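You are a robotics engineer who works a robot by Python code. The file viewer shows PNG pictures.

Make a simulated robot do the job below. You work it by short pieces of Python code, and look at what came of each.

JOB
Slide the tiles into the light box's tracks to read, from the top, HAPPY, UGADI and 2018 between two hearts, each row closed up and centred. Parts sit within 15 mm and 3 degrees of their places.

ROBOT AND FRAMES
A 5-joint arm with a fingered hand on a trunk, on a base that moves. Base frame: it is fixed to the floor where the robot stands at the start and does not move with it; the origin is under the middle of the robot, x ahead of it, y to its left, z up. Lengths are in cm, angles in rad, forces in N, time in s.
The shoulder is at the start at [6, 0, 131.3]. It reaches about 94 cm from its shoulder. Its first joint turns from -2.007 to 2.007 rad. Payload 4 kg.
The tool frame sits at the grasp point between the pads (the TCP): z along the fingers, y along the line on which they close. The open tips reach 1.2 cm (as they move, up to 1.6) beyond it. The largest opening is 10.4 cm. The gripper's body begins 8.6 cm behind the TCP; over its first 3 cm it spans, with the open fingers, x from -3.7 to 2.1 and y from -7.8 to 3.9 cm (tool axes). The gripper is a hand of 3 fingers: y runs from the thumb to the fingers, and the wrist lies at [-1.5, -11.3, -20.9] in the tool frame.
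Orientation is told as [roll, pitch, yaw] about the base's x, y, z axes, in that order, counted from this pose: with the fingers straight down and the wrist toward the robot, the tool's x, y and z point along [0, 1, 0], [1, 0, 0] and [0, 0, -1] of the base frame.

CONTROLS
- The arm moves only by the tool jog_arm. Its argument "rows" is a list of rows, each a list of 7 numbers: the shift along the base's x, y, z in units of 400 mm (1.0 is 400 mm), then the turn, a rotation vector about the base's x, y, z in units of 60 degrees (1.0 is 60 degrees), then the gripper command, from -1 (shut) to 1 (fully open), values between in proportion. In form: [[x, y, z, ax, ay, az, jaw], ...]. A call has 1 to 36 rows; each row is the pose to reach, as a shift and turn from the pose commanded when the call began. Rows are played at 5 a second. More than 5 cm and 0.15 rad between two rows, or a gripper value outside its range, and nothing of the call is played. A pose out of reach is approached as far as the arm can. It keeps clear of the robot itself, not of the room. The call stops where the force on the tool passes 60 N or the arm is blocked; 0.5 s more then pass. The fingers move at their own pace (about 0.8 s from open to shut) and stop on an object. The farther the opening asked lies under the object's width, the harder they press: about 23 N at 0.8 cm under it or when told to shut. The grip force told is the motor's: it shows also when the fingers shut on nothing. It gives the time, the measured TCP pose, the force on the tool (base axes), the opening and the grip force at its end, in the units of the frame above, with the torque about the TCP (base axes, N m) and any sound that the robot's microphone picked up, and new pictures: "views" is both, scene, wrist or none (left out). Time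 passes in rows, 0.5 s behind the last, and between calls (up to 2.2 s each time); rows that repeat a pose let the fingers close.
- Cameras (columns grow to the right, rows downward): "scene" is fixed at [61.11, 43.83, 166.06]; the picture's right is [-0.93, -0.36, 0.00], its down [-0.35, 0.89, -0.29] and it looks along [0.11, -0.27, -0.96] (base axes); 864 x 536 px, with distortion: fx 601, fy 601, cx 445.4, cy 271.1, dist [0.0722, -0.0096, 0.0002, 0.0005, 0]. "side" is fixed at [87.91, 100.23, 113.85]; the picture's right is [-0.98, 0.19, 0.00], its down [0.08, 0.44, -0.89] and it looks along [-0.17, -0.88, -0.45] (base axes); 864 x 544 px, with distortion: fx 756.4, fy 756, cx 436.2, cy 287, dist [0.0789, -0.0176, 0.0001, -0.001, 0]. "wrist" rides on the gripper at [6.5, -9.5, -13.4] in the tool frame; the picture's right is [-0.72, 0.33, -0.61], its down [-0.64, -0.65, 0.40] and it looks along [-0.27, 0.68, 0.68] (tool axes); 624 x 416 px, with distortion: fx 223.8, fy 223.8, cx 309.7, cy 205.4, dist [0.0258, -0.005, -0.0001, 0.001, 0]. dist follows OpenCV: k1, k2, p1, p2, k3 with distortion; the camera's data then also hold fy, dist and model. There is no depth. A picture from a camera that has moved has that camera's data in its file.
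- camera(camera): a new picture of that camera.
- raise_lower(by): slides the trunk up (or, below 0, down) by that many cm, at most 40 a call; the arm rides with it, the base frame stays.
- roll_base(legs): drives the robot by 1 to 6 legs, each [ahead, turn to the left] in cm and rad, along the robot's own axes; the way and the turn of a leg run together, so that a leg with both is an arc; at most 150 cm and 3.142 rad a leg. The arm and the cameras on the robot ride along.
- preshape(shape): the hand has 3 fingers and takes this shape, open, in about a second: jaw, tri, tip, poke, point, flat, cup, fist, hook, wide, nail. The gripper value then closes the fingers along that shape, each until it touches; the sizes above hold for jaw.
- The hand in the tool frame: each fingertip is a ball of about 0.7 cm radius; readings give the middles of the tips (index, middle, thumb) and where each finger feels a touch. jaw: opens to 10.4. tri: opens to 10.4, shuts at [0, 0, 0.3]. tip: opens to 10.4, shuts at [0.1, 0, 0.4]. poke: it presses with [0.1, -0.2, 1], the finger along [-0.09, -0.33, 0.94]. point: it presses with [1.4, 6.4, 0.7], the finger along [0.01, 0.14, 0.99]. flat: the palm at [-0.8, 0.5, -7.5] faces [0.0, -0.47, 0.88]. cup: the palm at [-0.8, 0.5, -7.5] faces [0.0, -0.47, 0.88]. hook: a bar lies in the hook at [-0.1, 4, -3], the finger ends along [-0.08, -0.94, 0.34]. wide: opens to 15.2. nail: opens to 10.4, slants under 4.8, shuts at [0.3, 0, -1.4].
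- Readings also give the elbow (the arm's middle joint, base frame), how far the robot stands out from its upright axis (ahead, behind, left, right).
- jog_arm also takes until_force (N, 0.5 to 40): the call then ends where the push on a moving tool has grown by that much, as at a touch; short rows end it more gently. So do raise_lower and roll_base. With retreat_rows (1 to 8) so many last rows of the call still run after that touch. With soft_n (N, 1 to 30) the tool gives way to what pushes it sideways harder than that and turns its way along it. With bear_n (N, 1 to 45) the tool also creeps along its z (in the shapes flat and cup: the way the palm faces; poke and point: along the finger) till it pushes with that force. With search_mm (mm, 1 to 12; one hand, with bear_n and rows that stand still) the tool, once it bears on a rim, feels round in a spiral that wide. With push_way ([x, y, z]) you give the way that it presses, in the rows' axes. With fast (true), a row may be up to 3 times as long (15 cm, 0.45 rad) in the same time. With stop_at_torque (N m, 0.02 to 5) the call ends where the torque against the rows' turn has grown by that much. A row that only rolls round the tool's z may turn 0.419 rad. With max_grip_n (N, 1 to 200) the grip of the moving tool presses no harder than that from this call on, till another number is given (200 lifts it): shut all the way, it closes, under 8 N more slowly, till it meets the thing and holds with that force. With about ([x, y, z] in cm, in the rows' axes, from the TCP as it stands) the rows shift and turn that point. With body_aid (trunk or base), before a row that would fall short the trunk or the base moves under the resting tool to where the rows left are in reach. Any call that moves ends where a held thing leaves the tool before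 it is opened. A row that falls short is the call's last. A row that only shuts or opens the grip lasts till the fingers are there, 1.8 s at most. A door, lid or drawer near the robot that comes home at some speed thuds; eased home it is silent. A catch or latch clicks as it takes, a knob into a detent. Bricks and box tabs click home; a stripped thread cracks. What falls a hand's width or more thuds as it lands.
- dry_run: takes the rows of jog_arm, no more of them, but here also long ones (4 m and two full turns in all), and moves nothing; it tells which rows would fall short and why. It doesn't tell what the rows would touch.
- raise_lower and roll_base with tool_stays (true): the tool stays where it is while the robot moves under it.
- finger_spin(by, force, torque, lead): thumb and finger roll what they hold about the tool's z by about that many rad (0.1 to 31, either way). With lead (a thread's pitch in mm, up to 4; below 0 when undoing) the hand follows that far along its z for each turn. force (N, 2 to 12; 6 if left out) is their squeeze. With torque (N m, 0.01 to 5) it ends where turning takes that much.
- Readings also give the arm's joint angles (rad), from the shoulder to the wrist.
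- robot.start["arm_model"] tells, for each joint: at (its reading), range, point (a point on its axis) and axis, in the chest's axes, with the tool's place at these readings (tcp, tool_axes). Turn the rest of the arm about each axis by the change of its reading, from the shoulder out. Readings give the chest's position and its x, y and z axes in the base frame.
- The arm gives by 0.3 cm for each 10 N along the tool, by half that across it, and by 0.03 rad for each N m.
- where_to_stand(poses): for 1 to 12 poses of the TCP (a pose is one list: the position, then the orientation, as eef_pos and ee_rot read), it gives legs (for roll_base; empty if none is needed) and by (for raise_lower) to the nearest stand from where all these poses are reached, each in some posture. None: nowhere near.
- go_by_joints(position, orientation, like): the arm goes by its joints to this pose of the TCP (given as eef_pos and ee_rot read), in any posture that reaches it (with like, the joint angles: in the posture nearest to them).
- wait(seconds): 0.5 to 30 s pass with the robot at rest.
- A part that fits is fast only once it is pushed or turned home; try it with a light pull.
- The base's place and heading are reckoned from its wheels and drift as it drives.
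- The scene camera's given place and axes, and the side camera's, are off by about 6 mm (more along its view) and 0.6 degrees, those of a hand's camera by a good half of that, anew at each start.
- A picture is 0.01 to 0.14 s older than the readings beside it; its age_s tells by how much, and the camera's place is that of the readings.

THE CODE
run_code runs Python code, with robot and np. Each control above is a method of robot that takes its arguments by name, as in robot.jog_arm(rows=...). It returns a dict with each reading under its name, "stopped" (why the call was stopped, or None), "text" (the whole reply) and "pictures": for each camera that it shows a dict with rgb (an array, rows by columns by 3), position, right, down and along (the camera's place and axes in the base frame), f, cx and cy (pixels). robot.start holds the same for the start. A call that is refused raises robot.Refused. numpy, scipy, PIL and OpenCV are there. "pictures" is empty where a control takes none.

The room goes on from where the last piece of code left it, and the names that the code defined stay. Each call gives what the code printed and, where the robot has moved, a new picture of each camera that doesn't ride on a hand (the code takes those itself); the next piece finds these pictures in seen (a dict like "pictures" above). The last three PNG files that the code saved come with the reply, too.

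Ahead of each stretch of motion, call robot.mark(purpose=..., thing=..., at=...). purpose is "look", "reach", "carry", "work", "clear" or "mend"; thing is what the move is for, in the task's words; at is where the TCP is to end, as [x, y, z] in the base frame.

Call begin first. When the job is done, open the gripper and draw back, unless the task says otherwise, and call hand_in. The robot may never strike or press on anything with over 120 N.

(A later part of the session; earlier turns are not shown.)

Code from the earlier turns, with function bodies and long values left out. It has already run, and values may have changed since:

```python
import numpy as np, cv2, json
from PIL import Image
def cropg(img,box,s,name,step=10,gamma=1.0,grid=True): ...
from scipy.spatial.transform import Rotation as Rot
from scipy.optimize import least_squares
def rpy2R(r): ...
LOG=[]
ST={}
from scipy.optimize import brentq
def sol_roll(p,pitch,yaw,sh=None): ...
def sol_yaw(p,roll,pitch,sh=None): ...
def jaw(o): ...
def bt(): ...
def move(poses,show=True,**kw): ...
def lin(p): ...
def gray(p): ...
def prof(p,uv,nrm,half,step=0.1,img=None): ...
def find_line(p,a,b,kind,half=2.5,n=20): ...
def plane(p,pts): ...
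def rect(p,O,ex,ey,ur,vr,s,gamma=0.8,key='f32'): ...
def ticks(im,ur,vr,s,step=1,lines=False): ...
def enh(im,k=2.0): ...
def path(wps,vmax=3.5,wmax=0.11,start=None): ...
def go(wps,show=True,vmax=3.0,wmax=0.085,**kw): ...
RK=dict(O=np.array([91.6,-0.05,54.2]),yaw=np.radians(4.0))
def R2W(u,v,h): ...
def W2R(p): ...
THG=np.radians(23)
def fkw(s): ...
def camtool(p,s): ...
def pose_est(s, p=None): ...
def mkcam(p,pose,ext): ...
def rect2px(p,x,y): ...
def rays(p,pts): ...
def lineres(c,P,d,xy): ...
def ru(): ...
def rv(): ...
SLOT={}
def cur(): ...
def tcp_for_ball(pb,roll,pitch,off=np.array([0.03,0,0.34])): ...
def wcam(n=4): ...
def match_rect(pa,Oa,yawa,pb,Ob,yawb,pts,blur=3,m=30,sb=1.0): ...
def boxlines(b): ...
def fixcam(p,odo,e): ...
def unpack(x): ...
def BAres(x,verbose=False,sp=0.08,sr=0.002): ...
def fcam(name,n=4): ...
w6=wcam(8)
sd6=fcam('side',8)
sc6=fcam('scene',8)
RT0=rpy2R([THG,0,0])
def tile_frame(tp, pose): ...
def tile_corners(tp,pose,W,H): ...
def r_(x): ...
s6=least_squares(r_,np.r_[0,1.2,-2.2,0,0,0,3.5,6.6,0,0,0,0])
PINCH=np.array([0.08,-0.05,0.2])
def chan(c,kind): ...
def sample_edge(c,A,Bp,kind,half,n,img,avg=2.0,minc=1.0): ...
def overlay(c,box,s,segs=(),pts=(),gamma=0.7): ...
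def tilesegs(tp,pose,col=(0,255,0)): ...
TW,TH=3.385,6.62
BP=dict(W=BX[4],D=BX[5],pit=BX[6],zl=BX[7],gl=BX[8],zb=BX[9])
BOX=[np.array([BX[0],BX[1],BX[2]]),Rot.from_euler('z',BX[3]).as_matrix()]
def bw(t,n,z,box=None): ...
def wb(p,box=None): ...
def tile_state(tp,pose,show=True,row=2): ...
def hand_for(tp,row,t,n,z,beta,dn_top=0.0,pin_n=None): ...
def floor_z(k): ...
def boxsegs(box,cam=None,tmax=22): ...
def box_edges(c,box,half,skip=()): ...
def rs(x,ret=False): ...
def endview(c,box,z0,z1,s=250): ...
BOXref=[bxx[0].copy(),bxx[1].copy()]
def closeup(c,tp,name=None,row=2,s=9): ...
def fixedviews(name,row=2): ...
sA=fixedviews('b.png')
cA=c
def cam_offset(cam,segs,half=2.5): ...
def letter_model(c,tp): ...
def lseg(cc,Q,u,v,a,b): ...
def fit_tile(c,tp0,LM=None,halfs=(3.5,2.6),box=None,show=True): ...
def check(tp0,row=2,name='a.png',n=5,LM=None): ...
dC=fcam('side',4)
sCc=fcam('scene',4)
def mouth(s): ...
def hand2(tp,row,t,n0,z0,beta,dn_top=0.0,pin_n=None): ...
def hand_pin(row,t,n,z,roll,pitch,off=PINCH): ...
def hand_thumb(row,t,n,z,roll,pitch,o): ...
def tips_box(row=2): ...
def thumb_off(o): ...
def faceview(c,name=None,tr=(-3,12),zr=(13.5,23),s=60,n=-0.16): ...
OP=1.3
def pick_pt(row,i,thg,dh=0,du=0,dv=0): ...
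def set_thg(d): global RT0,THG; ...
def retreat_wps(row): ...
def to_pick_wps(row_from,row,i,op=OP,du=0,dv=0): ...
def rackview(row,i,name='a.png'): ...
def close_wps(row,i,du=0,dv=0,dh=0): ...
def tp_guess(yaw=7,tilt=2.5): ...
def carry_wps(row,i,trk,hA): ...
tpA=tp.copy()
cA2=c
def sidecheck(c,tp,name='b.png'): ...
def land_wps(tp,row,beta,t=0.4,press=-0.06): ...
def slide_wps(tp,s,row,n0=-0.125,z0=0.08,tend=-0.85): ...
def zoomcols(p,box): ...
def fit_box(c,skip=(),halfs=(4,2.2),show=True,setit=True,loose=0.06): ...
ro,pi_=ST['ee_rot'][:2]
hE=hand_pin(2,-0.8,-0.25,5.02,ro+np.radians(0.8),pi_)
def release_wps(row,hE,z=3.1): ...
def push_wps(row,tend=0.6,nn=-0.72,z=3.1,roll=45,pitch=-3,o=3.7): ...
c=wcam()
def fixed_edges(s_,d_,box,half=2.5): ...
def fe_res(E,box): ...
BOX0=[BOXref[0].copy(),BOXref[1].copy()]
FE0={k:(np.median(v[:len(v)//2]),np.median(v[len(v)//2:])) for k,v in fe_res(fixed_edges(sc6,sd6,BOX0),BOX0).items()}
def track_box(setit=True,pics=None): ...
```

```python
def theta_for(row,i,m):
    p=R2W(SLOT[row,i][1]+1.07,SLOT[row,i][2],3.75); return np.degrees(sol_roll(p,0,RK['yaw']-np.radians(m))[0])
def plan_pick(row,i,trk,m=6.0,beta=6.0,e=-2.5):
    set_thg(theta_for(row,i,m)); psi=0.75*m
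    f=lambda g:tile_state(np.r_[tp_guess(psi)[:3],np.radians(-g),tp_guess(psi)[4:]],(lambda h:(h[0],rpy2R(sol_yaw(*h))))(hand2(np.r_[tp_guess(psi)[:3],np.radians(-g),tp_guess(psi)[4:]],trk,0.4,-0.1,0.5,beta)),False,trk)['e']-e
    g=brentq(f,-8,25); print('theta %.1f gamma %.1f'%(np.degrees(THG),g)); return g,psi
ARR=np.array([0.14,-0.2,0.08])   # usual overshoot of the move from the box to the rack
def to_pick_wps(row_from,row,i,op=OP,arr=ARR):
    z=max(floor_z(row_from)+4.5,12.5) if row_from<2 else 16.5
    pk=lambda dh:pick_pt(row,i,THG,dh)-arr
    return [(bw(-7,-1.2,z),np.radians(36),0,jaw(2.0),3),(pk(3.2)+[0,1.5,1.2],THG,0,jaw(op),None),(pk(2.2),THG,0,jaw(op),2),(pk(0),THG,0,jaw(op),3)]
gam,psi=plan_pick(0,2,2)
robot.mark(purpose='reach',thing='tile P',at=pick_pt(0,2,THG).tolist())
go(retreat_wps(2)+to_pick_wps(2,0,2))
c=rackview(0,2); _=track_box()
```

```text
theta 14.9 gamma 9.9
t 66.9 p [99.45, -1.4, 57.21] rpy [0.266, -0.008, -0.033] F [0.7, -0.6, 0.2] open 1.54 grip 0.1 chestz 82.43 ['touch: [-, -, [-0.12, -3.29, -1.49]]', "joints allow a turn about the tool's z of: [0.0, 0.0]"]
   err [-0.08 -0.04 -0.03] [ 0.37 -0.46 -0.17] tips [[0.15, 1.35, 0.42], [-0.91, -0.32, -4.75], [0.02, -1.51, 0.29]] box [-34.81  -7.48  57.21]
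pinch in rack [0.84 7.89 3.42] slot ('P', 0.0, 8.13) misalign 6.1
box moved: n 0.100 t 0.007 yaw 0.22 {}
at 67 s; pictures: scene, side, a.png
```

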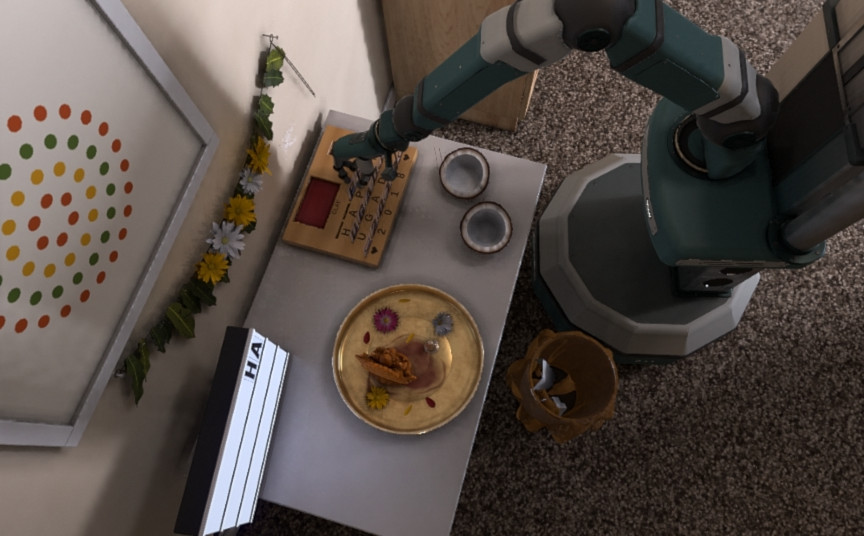

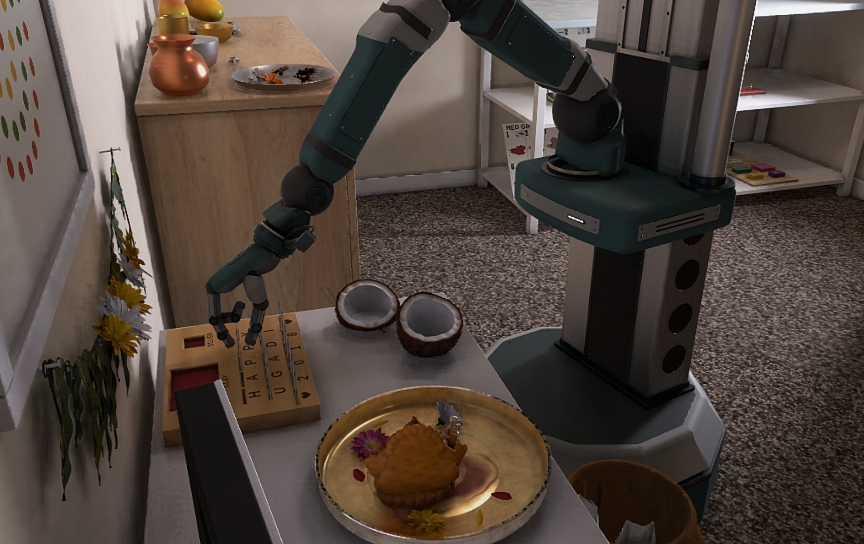

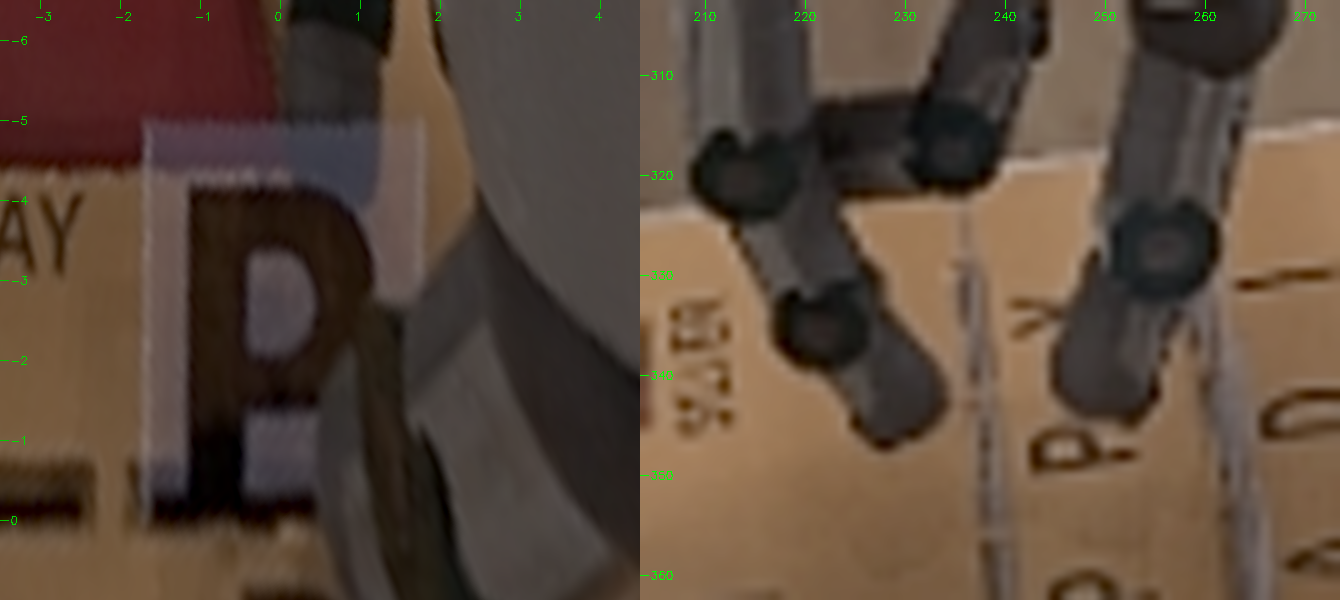

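```python
ARR=np.array([-0.08,-0.05,0.0]); OP=1.05
def extract_wps(row,i,gam,w=2.72):
    p,R=cur(); pr=W2R(p+R@PINCH); ch,u,v=SLOT[row,i]; Eu=u-1.88; h=pr[2]+0.95-0.25; g=np.radians(gam)
    D=(w-h*np.sin(g))/np.cos(g); du=min(0.0,Eu+D-pr[0]) if gam>1.0 else 0.0
    print('extract: sideways %.2f'%du)
    return [(p+[0,0,0.8]+ru()*du*0.25,THG,0,-1,2),(p+[0,0,1.0]+ru()*du,THG,0,-1,2),(p+[0,0,2.9]+ru()*du,THG,0,-1,2),(p+[0,0,5.3]+ru()*(du-1.5),THG,0,-1,2)]
def carry_wps(row,i,trk,gam,psi,beta=6.0):
    tg=tp_guess(psi); tg[3]=np.radians(-gam); 
    Rg=Rot.from_euler('x',tg[3]).as_matrix(); pinA=RT0@PINCH; tg[:3]=pinA+Rot.from_euler('xyz',tg[3:]).as_matrix()@np.array([0,1.0,-1.65])
    hA=hand2(tg,trk,-1.0,-0.45,0.6,beta); mid=bw(-9.5,-2.0,floor_z(trk)+5.8+(2.5 if trk==0 else 0))
    return extract_wps(row,i,gam)+[(mid,0.35*THG+0.65*hA[1],hA[2]/2,-1,None),(*hA,-1,4)],tg
def at_mouth(tg,trk,name='a.png'):
    c=wcam(6); fit_box(c); tp=fit_tile(c,tg,halfs=(6,4.5,3.5,2.6)); s=tile_state(tp,c['pose'],row=trk); closeup(c,tp,name,trk); return c,tp,s
go(close_wps(0,2,du=0.05,dh=0.05))
robot.mark(purpose='carry',thing='tile P to the top track',at=bw(-4.3,-0.5,floor_z(2)+5.5).tolist())
W,tg=carry_wps(0,2,2,gam,psi); go(W)
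c,tp,s=at_mouth(tg,2)
```

```text
t 68.8 p [99.69, -1.66, 57.43] rpy [0.258, 0.0, -0.033] F [0.5, -0.3, 0.5] open 0.0 grip 2.9 chestz 82.43 ['mean force: [0.12, 0.02, 0.23]', 'touch: [[0.1, -0.11, 0.46], -, [-0.01, -0.22, 0.35]]', "joints allow a turn about the tool's z of: [0.0, 0.0]"]
   err [ 0.01 -0.05  0.06] [-0.09  0.    0.08] tips [[0.19, 0.38, 0.4], [-0.98, -0.32, -5.22], [0.06, -0.74, 0.36]] box [-35.12  -7.3   57.43]
extract: sideways -1.02
t 73.5 p [99.62, 29.88, 71.12] rpy [0.54, -0.023, 0.087] F [-0.6, -0.1, 0.4] open 0.0 grip 3.2 chestz 82.43 ['touch: [[0.14, -0.13, 0.43], -, [0.14, -0.22, 0.42]]', "joints allow a turn about the tool's z of: [0.0, 0.0]"]
   err [0.06 0.05 0.04] [ 0.03 -0.15  0.14] tips [[0.19, 0.38, 0.4], [-0.93, -0.28, -5.27], [0.04, -0.83, 0.3]] box [-4.33 -0.45 71.12]
box: dn 0.06 dt -0.03 dz 0.01 rot [ 0.09 -0.04  0.04] bad: {}
tile: in-plane -5.7 tilt -0.3 yaw 7.9 | pinch 0.53 from right, 1.21 from top | mad 0.06 out 1 n [8, 5, 8, 8] 0
  BL [-0.37 -0.34  0.37] TL [-1.5  -0.77  6.87] pinch [-4.11 -0.68  5.19] beta 9.9 toe-out 0.2
at 73 s; pictures: scene, side, a.png
```

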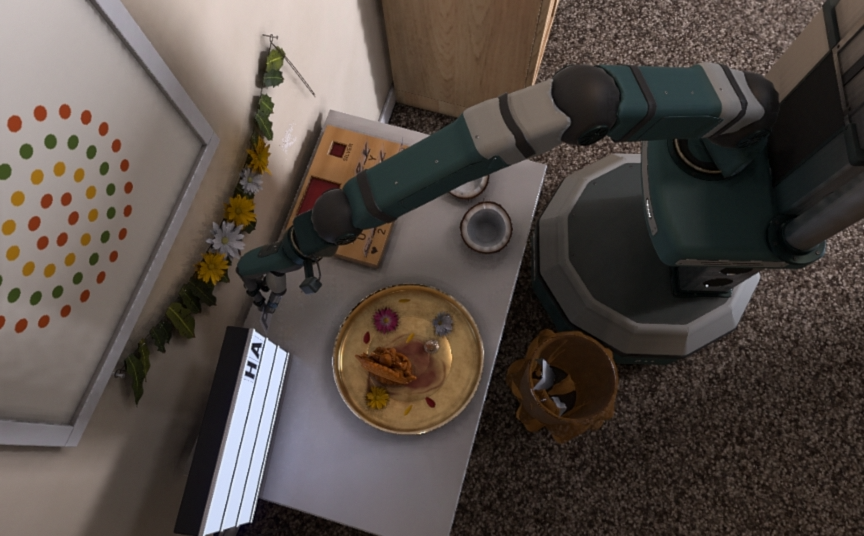

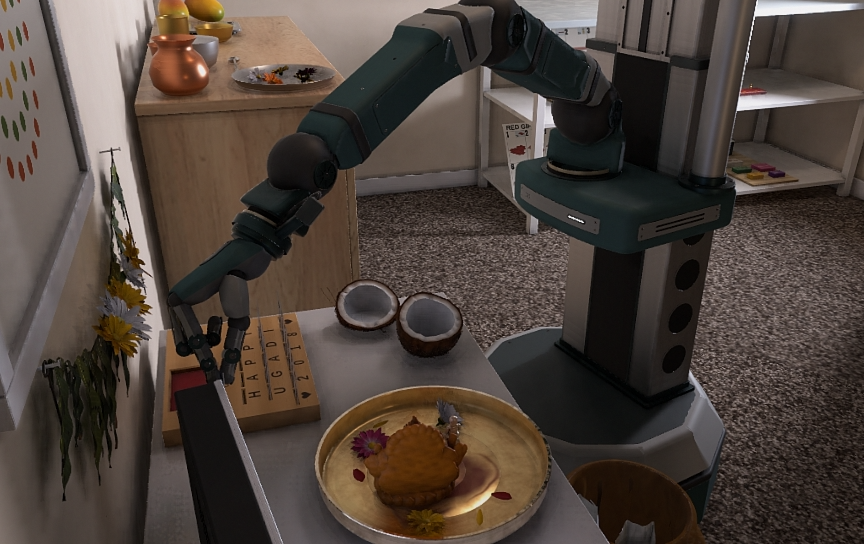

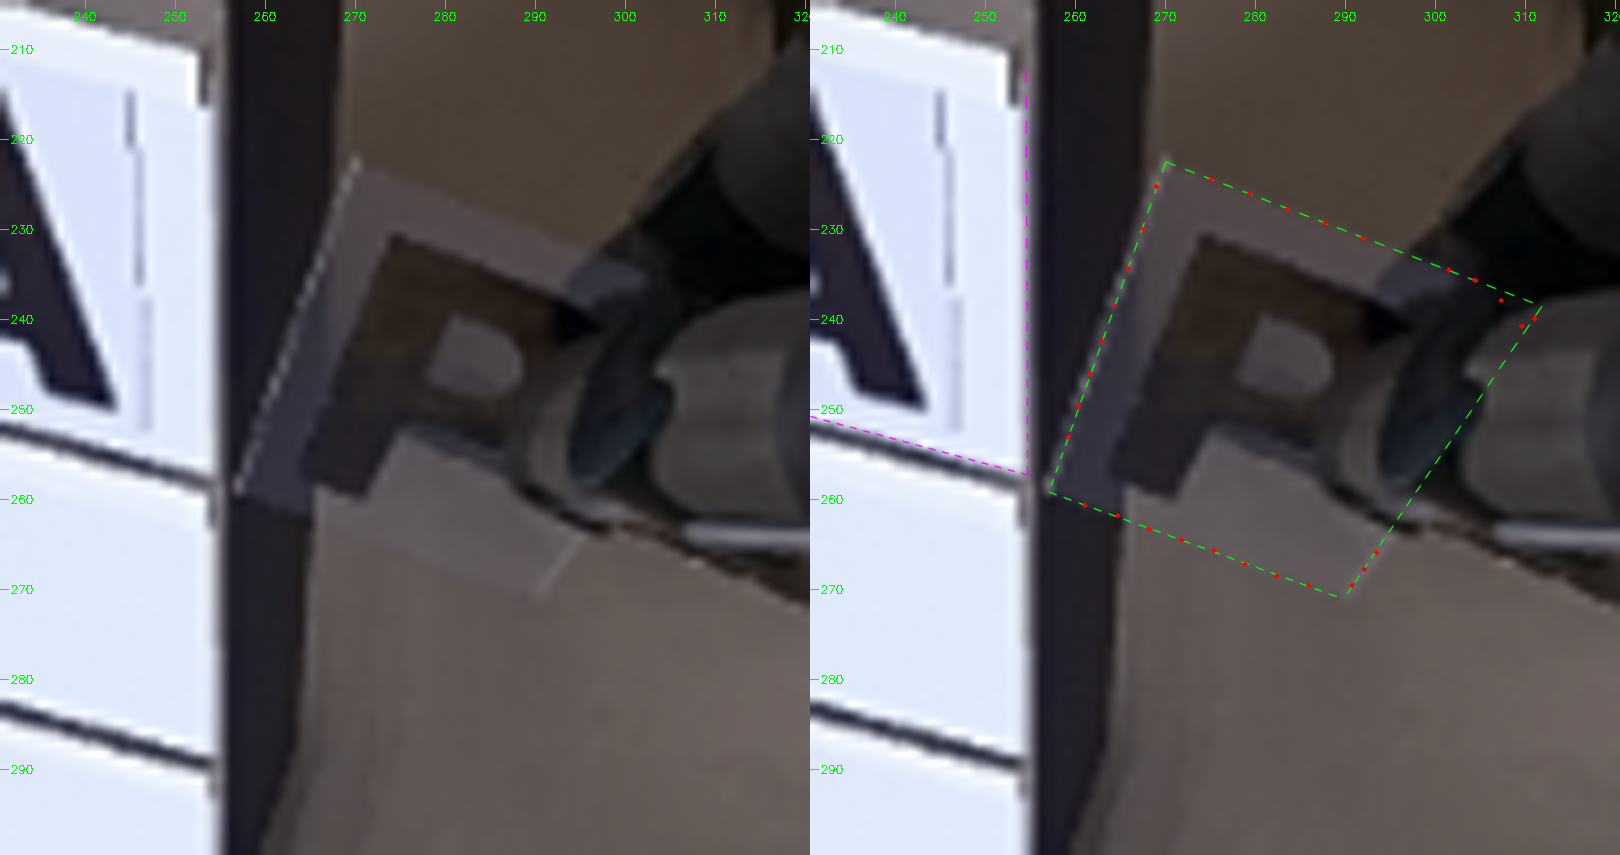

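```python
PINCH0=np.array([0.08,-0.05,0.2]); cP=c; tpP=tp.copy()
def scan_depth(c,tp,box):
    global PINCH
    out=[]
    for y in (-0.35,-0.25,-0.15,-0.05,0.05,0.15):
        PINCH=np.array([0.08,y,0.2]); t_=fit_tile(c,tp,box=box,show=False)
        Cn=tile_corners(t_,c['pose'],TW,TH); img=chan(c,'blue')
        L=sample_edge(c,Cn[0],Cn[2],'bright',2.6,np.linspace(.1,.8,8),img); Rr=sample_edge(c,Cn[1],Cn[3],'bright',2.6,[.8,.85,.9,.94],img,1.2)
        out.append(np.median(lineres(c,Cn[1],Cn[3]-Cn[1],rays(c,Rr)))-np.median(lineres(c,Cn[0],Cn[2]-Cn[0],rays(c,L))))
    PINCH=PINCH0.copy(); return np.round(out,2)
print('H',scan_depth(w6,s6.x[:6],w6['box'])); print('H',scan_depth(cA,fit_tile(cA,s6.x[:6],box=cA['box'],show=False),cA['box'])); print('A',scan_depth(cA2,tpA,cA2['box'])); print('P',scan_depth(cP,tpP,cP['box']))
ims=[cropg(q['rgb'],(280,215,330,275),10,None,gamma=0.5) for q in (cA,cA2,cP)]; Image.fromarray(np.hstack(ims)).save('a.png')
PINCH=np.array([0.12,-0.17,0.3]); tp=fit_tile(c,tpP); s=tile_state(tp,c['pose']); sidecheck(c,tp,'b.png')
```

```text
H [0.99 0.96 0.94 0.9  0.87 0.55]
H [0.45 0.42 0.39 0.37 0.44 0.78]
A [0.49 0.3  0.07 1.15 0.87 0.96]
P [ 0.73  0.4   0.16 -0.04 -0.22 -0.58]
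tile: in-plane -5.6 tilt -0.6 yaw 8.0 | pinch 0.62 from right, 1.46 from top | mad 0.09 out 2 n [8, 5, 8, 8] 0
  BL [-0.39 -0.42  0.53] TL [-1.54 -0.9   7.04] pinch [-4.01 -0.79  5.13] beta 10.0 toe-out 0.3
at 73 s; pictures: a.png, b.png
```

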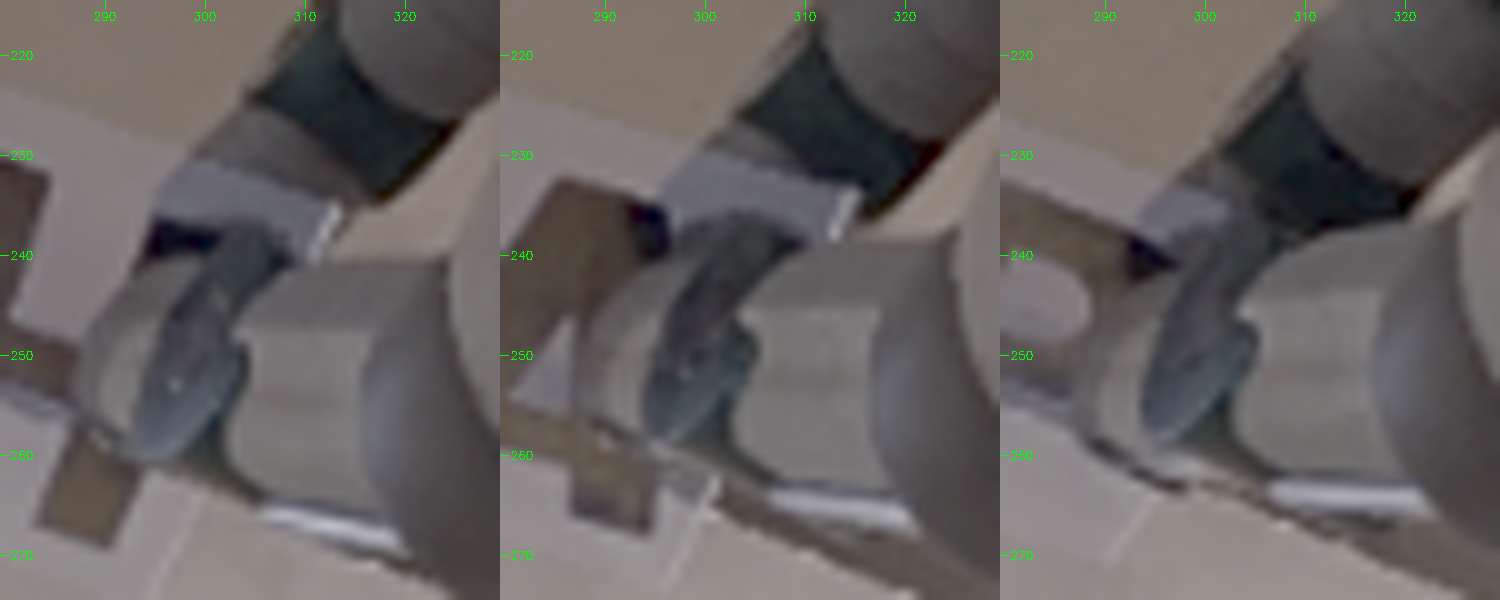

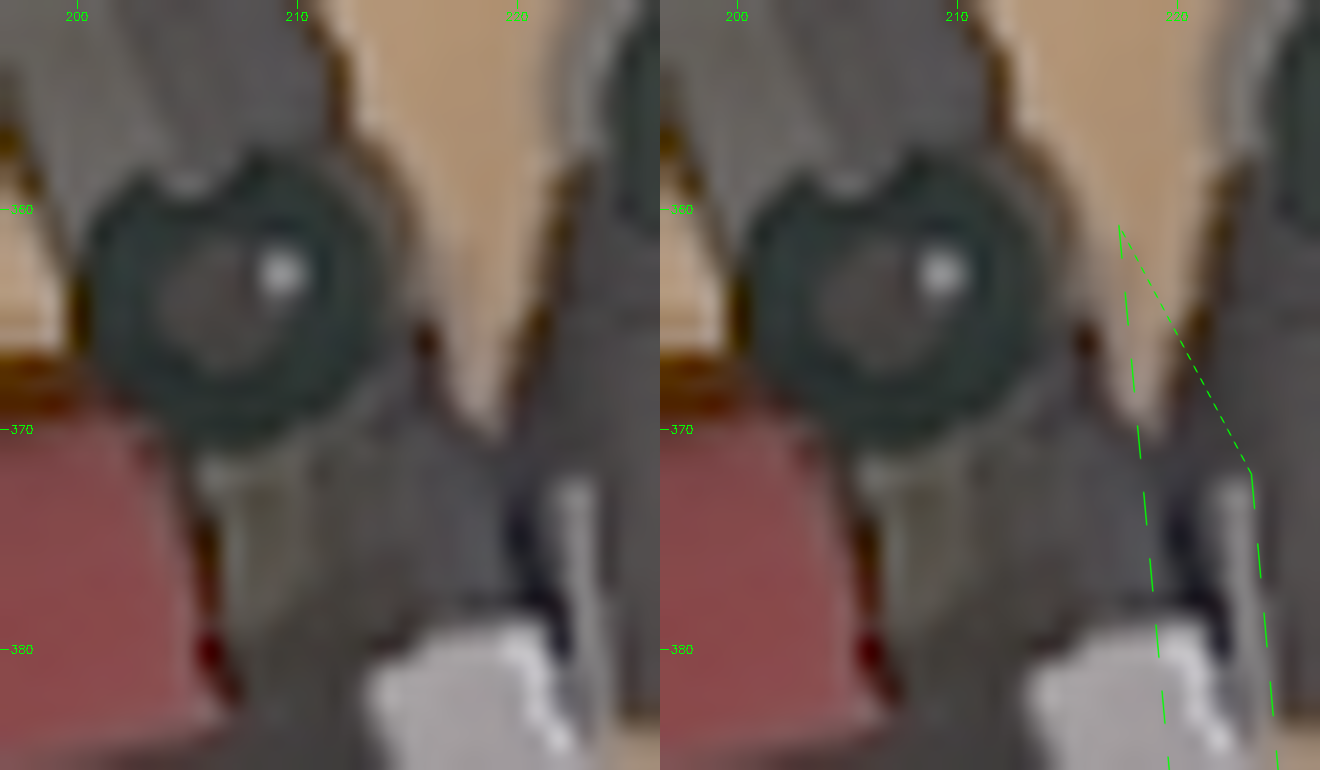

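```python
import re
def pinch_est(i0):
    T=[];F=[]
    for s_ in LOG[i0:]:
        t=s_.get('touch')
        m=re.search(r'touch: (.*)',s_['text'])
        if m:
            v=[np.array(eval(x)) for x in re.findall(r'\[[^\[\]]*\]',m.group(1))]; v=[a for a in v if len(a)==3 and np.linalg.norm(a)<0.9]
            if len(v)==2: T.append((v[0]+v[1])/2); f=np.array(s_['fingertips']); F.append((f[0]+f[2])/2+[0.05,0.04,0])
    F=np.unique(np.array(F),axis=0); w=np.r_[np.ones(len(T)),np.ones(len(F))*0.6]
    return (np.vstack([T,F])*w[:,None]).sum(0)/w.sum()
G0=len(LOG)-2; PINCH=pinch_est(G0); print(PINCH)
tp=fit_tile(c,tp); LM=letter_model(c,tp)
for b_ in (6,8,10): h=hand2(tp,2,0.4,-0.1,0.5,b_); print(np.degrees(sol_yaw(*h))); tile_state(tp,(h[0],rpy2R(sol_yaw(*h))))
def hand_bl(tp,row,t,n,z,beta): return hand_for(tp,row,t,n,z,beta)
bsq=11.0; h1=hand_bl(tp,2,-0.3,0.4,0.65,bsq); s1=tile_state(tp,(h1[0],rpy2R(sol_yaw(*h1))))
adv=0.3+(s1['pin'][2]-s1['BL'][2])*np.tan(np.radians(5.5)); print(adv)
```

```text
[ 0.12 -0.17  0.4 ]
tile: in-plane -5.6 tilt -0.6 yaw 8.0 | pinch 0.66 from right, 1.54 from top | mad 0.09 out 2 n [8, 5, 8, 8] 0
[26.37  2.17  7.36]
  BL [ 0.4  -0.11  0.54] TL [-0.29 -0.09  7.13] pinch [-2.84  0.    5.31] beta 6.0 toe-out 2.1
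[28.36  2.44  5.35]
  BL [ 0.4  -0.1   0.56] TL [-0.52 -0.1   7.11] pinch [-3.01 -0.1   5.21] beta 8.0 toe-out 0.0
[30.35  2.71  3.45]
  BL [ 0.4  -0.09  0.57] TL [-0.75 -0.13  7.09] pinch [-3.17 -0.21  5.1 ] beta 10.0 toe-out -2.0
  BL [-0.3   0.4   0.65] TL [-1.56  0.4   7.15] pinch [-3.94  0.21  5.12] beta 11.0 toe-out -4.0
0.7304999310306938
at 73 s; pictures: none, as the robot has not moved
```

```python
tv=BOX[1][:,1]; nv=BOX[1][:,0]
go([(*h1,-1,2),(h1[0]+tv*adv,h1[1],h1[2],-1,2),(h1[0]+tv*(adv-0.35),h1[1],h1[2],-1,1),(h1[0]+tv*(adv-0.45)-nv*0.85,h1[1],h1[2],-1,2)])
PINCH=pinch_est(G0); print(PINCH)
tg=tp.copy(); pinA=RT0@PINCH; Rg=Rot.from_euler('x',np.radians(-5)).as_matrix(); tg[:3]=pinA+Rg@(tp[:3]-pinA); tg[3]-=np.radians(5)
c=wcam(6); fit_box(c); tp=fit_tile(c,tg,LM,halfs=(4.5,3.5,2.6)); s=tile_state(tp,c['pose']); closeup(c,tp,'a.png')
```

```text
t 75.3 p [99.69, 30.15, 71.08] rpy [0.546, 0.07, 0.031] F [0.7, -0.4, 0.1] open 0.0 grip 3.0 chestz 82.43 ['touch: [[0.06, -0.1, 0.37], -, [0.14, -0.21, 0.37]]', "joints allow a turn about the tool's z of: [0.0, 0.0]"]
   err [ 0.02 -0.04 -0.12] [ 0.07  0.43 -0.26] tips [[0.19, 0.38, 0.4], [-0.93, -0.28, -5.27], [0.04, -0.83, 0.3]] box [-4.08 -0.32 71.08]
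[ 0.12 -0.16  0.39]
box: dn 0.00 dt -0.06 dz -0.02 rot [ 0.05 -0.02  0.04] bad: {}
tile: in-plane -5.9 tilt -0.7 yaw 8.5 | pinch 0.65 from right, 1.54 from top | mad 0.05 out 4 n [6, 5, 8, 7] 25
  BL [ 0.01 -0.47  0.55] TL [-1.24 -0.43  7.05] pinch [-3.63 -0.59  5.02] beta 10.9 toe-out -3.3
at 75 s; pictures: scene, side, a.png
```

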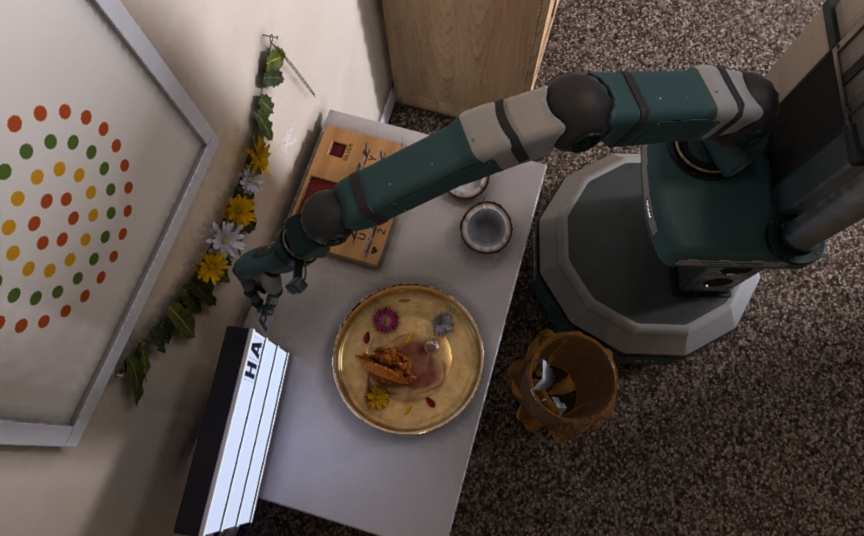

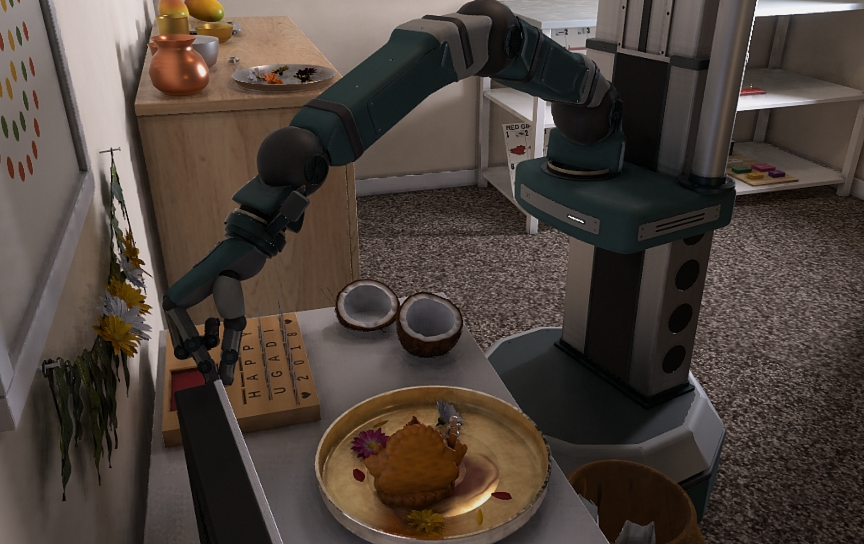

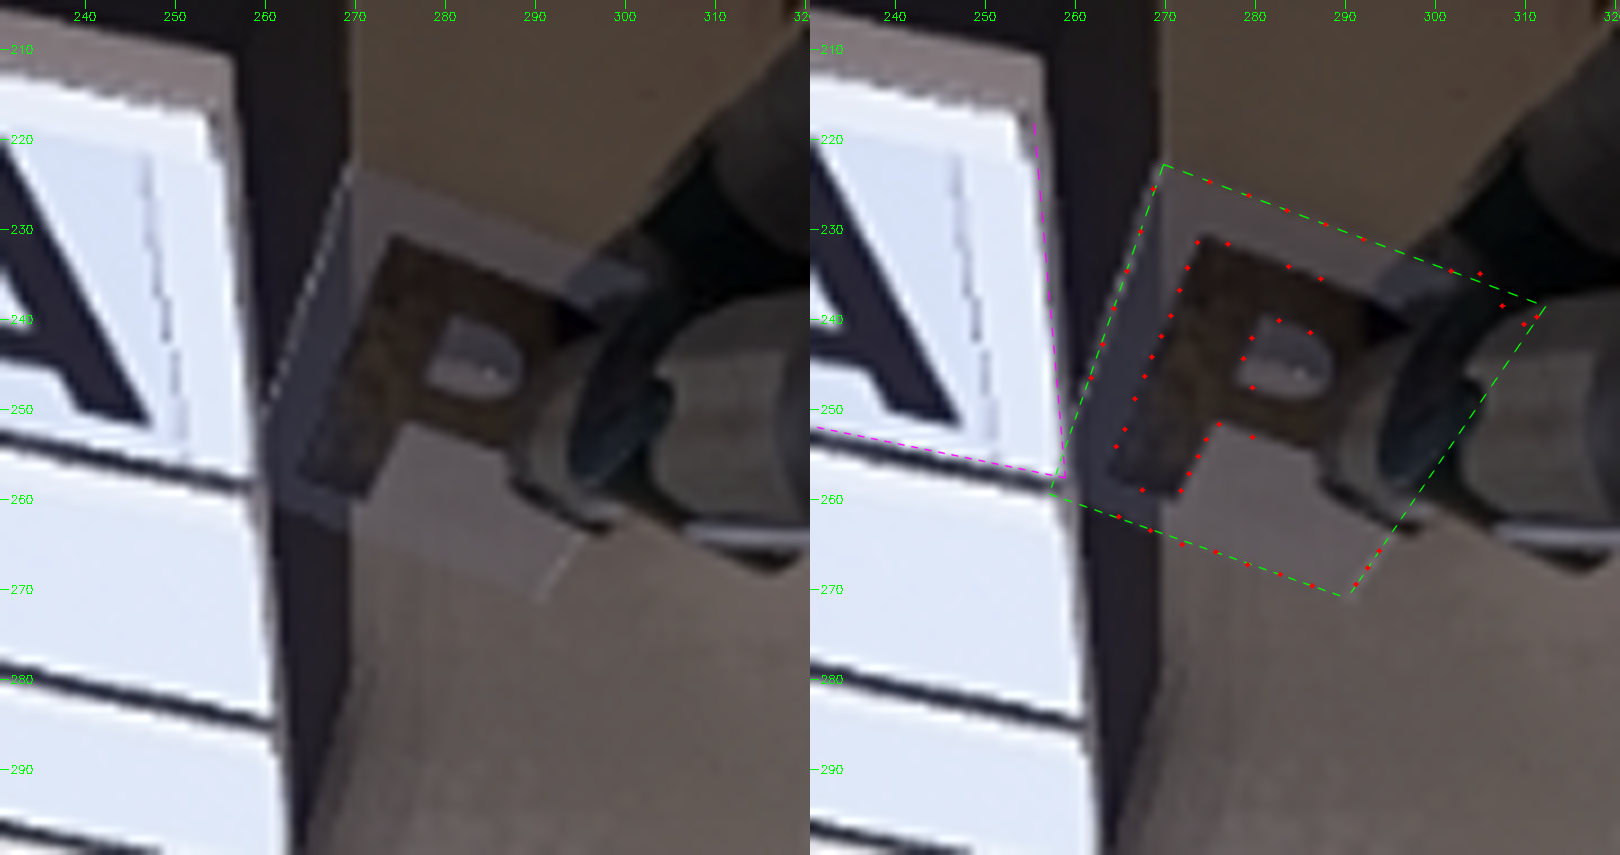

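```python
_=track_box(); fit_box(c)
def land_wps(tp,row,beta,t=0.38,press=-0.08,z0=0.09,first=True):
    W=[(*hand2(tp,row,-0.25,-0.38,0.52,beta,0.02),-1,1)] if first else []
    return W+[(*hand2(tp,row,t-0.05,-0.33,0.5,beta,0.02),-1,2 if not first else 1),(*hand2(tp,row,t,press,0.48,beta,0.02),-1,1),(*hand2(tp,row,t,press,0.46,beta,0.02),-1,1),(*hand2(tp,row,t+0.05,press,z0,beta,0.02),-1,2)]
robot.mark(purpose='work',thing='slide tile P into the top track',at=bw(-0.9,-0.1,floor_z(2)+5.2).tolist())
tpA=tp.copy(); go(land_wps(tp,2,6.8,first=False))
PINCH=pinch_est(G0); c,tp,s=check(tp,LM=LM); print(mouth(s)); print(mouth(tile_state(tpA,c['pose'])))
```

```text
box moved: n 0.101 t -0.002 yaw 0.22 {}
box: dn 0.00 dt -0.05 dz -0.02 rot [ 0.05 -0.02  0.04] bad: {}
t 76.7 p [100.2, 31.03, 70.84] rpy [0.476, 0.045, 0.11] F [-0.8, -0.5, -0.1] open 0.0 grip 2.4 chestz 82.43 ['touch: [[0.09, -0.02, 0.42], -, [0.12, -0.19, 0.38]]', "joints allow a turn about the tool's z of: [0.0, 0.0]"]
   err [ 0.11 -0.06 -0.09] [-0.07 -0.08  0.13] tips [[0.19, 0.38, 0.4], [-0.93, -0.28, -5.27], [0.04, -0.83, 0.3]] box [-3.33  0.37 70.84]
box: dn 0.07 dt -0.03 dz -0.05 rot [ 0.05 -0.07 -0.01] bad: {}
tile: in-plane -5.9 tilt -0.6 yaw 8.7 | pinch 0.64 from right, 1.52 from top | mad 0.05 out 3 n [2, 5, 8, 7] 25
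  BL [ 0.33 -0.09  0.13] TL [-0.45 -0.04  6.7 ] pinch [-2.99  0.02  4.87] beta 6.7 toe-out 1.7
(array([ 0.  , -0.08,  0.09]), array([ 0.  , -0.06,  6.75]))
  BL [ 0.33 -0.09  0.15] TL [-0.45 -0.05  6.72] pinch [-2.99  0.02  4.87] beta 6.7 toe-out 1.5
(array([ 0.  , -0.08,  0.11]), array([ 0.  , -0.06,  6.78]))
at 77 s; pictures: scene, side, a.png
```

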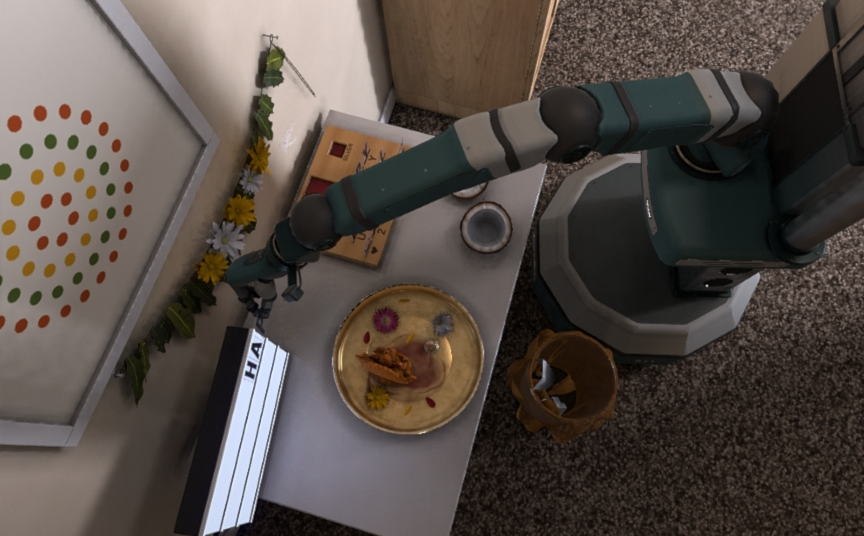

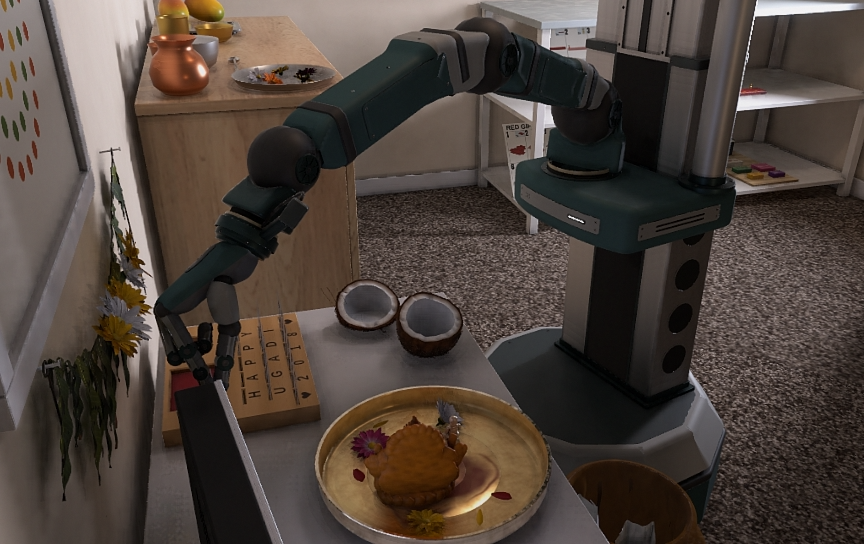

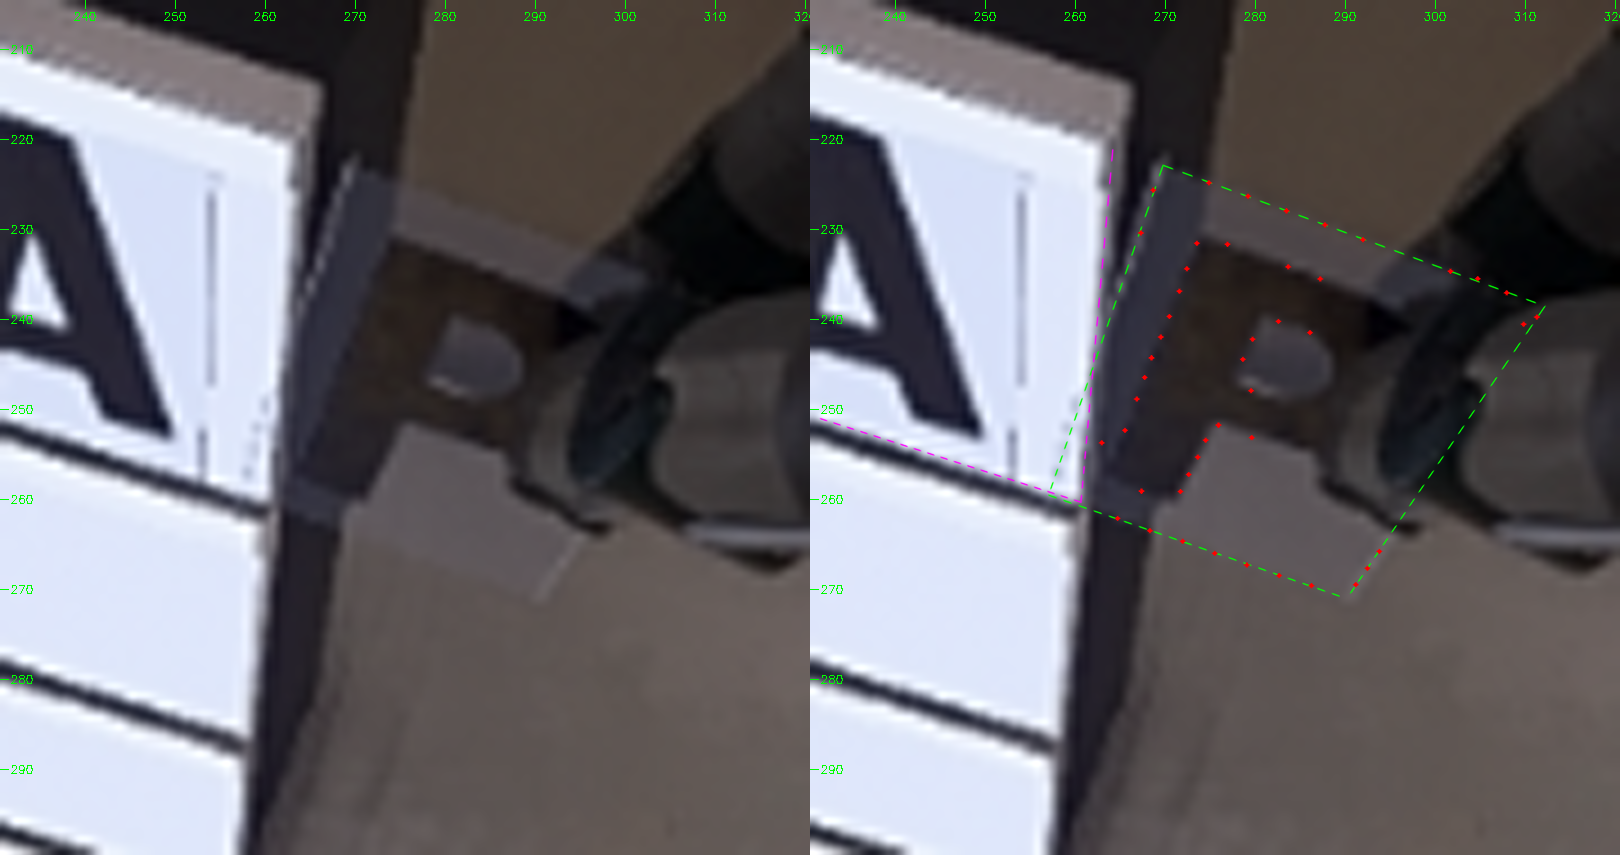

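```python
_=track_box(False); sidecheck(c,tp,'b.png'); print(PINCH, c['bx'])
faceview(c,'a.png',tr=(-2.5,6),zr=(14,22.5),s=100,n=-0.12)
```

```text
box moved: n 0.100 t -0.002 yaw 0.22 {}
[ 0.11 -0.15  0.39] [ 0.07 -0.03 -0.05  0.   -0.   -0.  ]
at 77 s; pictures: b.png, a.png
```

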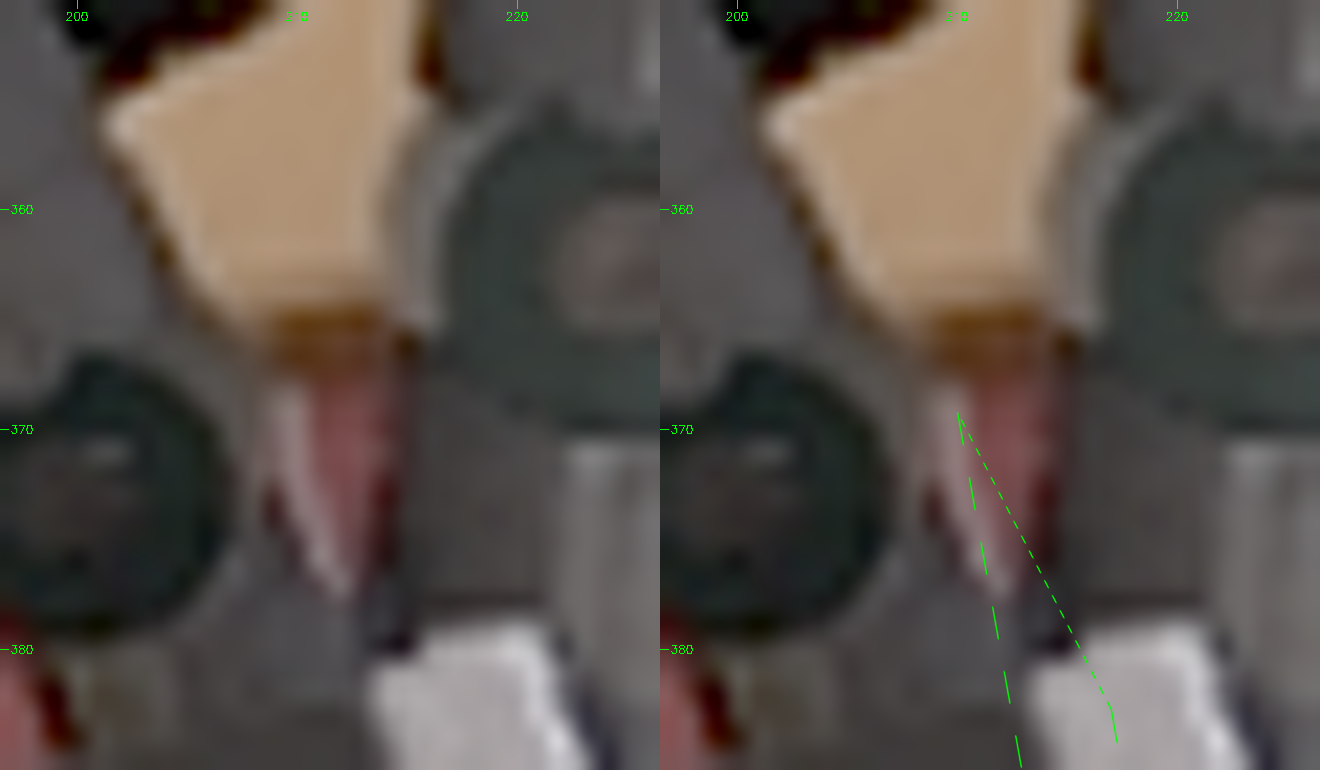

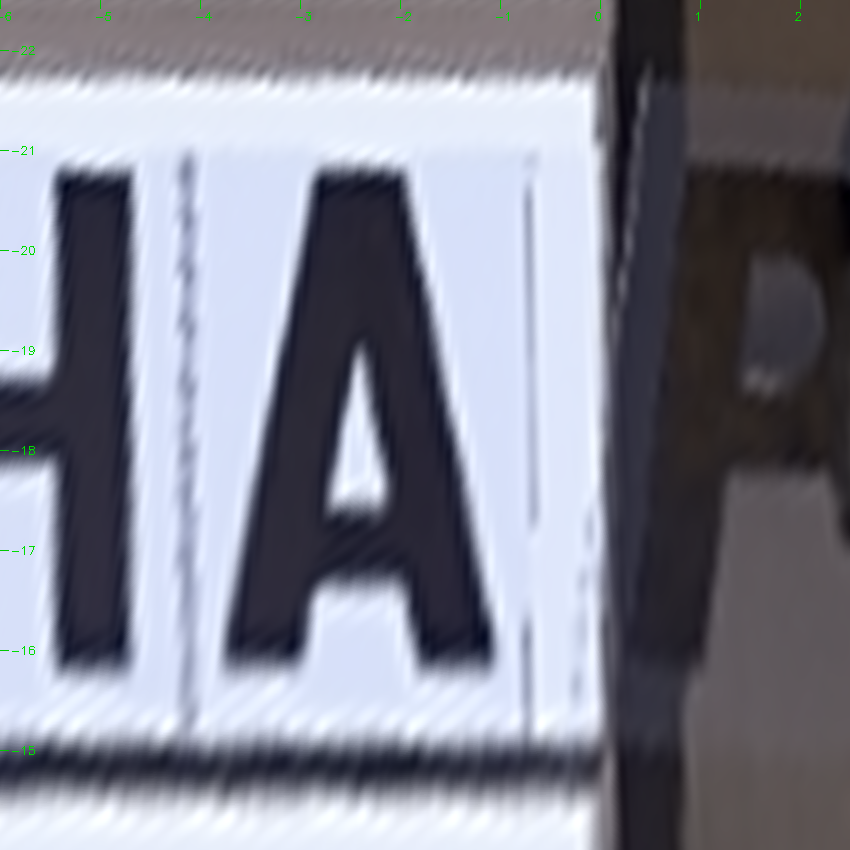

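```python
def hand_toe(tp,row,pin,nlead,pitch0):
    def f(x):
        p=tcp_for_ball(bw(pin[0],pin[1],floor_z(row)+pin[2]),x[0],x[1],PINCH); s=tile_state(tp,(p,rpy2R(sol_yaw(p,x[0],x[1]))),False,row)
        return [s['BL'][1]-nlead,s['TL'][1]-nlead]
    x=least_squares(f,[ST['ee_rot'][0],pitch0]).x
    return hand_pin(row,*pin,x[0],x[1],PINCH)
def slide_wps(tp,s,row,nc=None,zc=None,tend=-0.8,show=False):
    b,tt=mouth(s); nc=b[1] if nc is None else nc; zc=b[2] if zc is None else zc
    b0=s['beta']; b1=max(min(b0,6.5),b0-1.5); tb=0.22+TH*np.sin(np.radians(b1))
    h1=hand2(tp,row,(s['BL'][0]+tb)/2,nc+0.02,zc-0.02,(b0+b1)/2,0.02); h2=hand2(tp,row,tb,nc+0.035,zc-0.02,b1,0.02)
    s2=tile_state(tp,(h2[0],rpy2R(sol_yaw(*h2))),False,row)
    cc,Q=tile_frame(tp,(np.zeros(3),np.eye(3))); zf=zc+TH/2+(Q.T@(PINCH-cc))[2]-0.03
    n2=max(s2['BL'][1],nc+0.02); pf=np.array([tend,nc-0.11,zf]); pm=(s2['pin']+pf)/2; pm[1]=0.35*s2['pin'][1]+0.65*pf[1]
    h3=hand_toe(tp,row,pm,n2+0.04,h2[2]); h4=hand_toe(tp,row,pf,n2+0.08,h2[2])
    W=[(*h1,-1,1),(*h2,-1,2),(*h3,-1,2),(*h4,-1,2)]
    if show:
        for w in W: print(np.degrees(w[1:3]),end=''); tile_state(tp,(w[0],rpy2R(sol_yaw(*w[:3]))),row=row)
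    return W
def after_slide(tp,row,LM,name='a.png',tr=(-2.5,10)):
    c=wcam(5); fit_box(c); tg=tp.copy(); s0=tile_state(tp,c['pose'],False,row); pinA=RT0@PINCH
    d=np.radians([2.5-s0['beta'],0,-1.5-s0['e']]); tg[:3]=pinA+Rot.from_euler('xyz',d).as_matrix()@(tp[:3]-pinA); tg[3:]+=d
    t2=fit_tile(c,tg,LM,halfs=(4.5,3.5,2.6)); s=tile_state(t2,c['pose'],row=row); print(mouth(s))
    faceview(c,name,tr=tr,zr=(floor_z(row)-1,floor_z(row)+7.7),s=90,n=-0.12); return c,t2,s
W=slide_wps(tp,s,2,show=True); go(W,until_force=5)
c,tp,s=after_slide(tp,2,LM)
```

```text
[27.19  2.52]  BL [ 0.65 -0.09  0.14] TL [-0.11 -0.04  6.72] pinch [-2.66  0.04  4.89] beta 6.6 toe-out 2.0
[27.08  2.5 ]  BL [ 0.97 -0.09  0.18] TL [ 0.22 -0.04  6.76] pinch [-2.33  0.06  4.93] beta 6.5 toe-out 2.3
[31.58  3.31]  BL [ 2.1  -0.02  0.57] TL [ 0.83 -0.02  7.07] pinch [-1.56 -0.11  5.04] beta 11.1 toe-out -1.7
[34.53  4.49]  BL [3.1  0.02 0.88] TL [1.48 0.02 7.3 ] pinch [-0.8  -0.19  5.15] beta 14.2 toe-out -4.5
t 78.6 p [99.31, 33.13, 71.31] rpy [0.601, 0.078, 0.018] F [0.4, -1.0, -0.5] open 0.0 grip 2.8 chestz 82.43 ['touch: [[-0.01, -0.09, 0.39], -, [0.11, -0.28, 0.37]]', "joints allow a turn about the tool's z of: [0.0, 0.0]"]
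   err [-0.14  0.07  0.15] [-0.1  -0.02  0.37] tips [[0.19, 0.38, 0.4], [-0.93, -0.28, -5.27], [-0.08, -0.79, 0.4]] box [-1.09 -0.04 71.31]
box: dn -0.26 dt 0.28 dz -0.10 rot [ 1.42 -0.08 -0.56] bad: {'left': 0.41}
tile: in-plane -24.1 tilt -1.3 yaw 12.3 | pinch 0.46 from right, 1.65 from top | mad 0.37 out 7 n [0, 0, 2, 1] 20
  BL [1.61 0.15 0.12] TL [2.24 0.05 6.71] pinch [-0.83  0.06  5.35] beta -5.5 toe-out -0.2
(array([0.  , 0.14, 0.27]), array([0.  , 0.04, 6.92]))
at 79 s; pictures: scene, side, a.png
```

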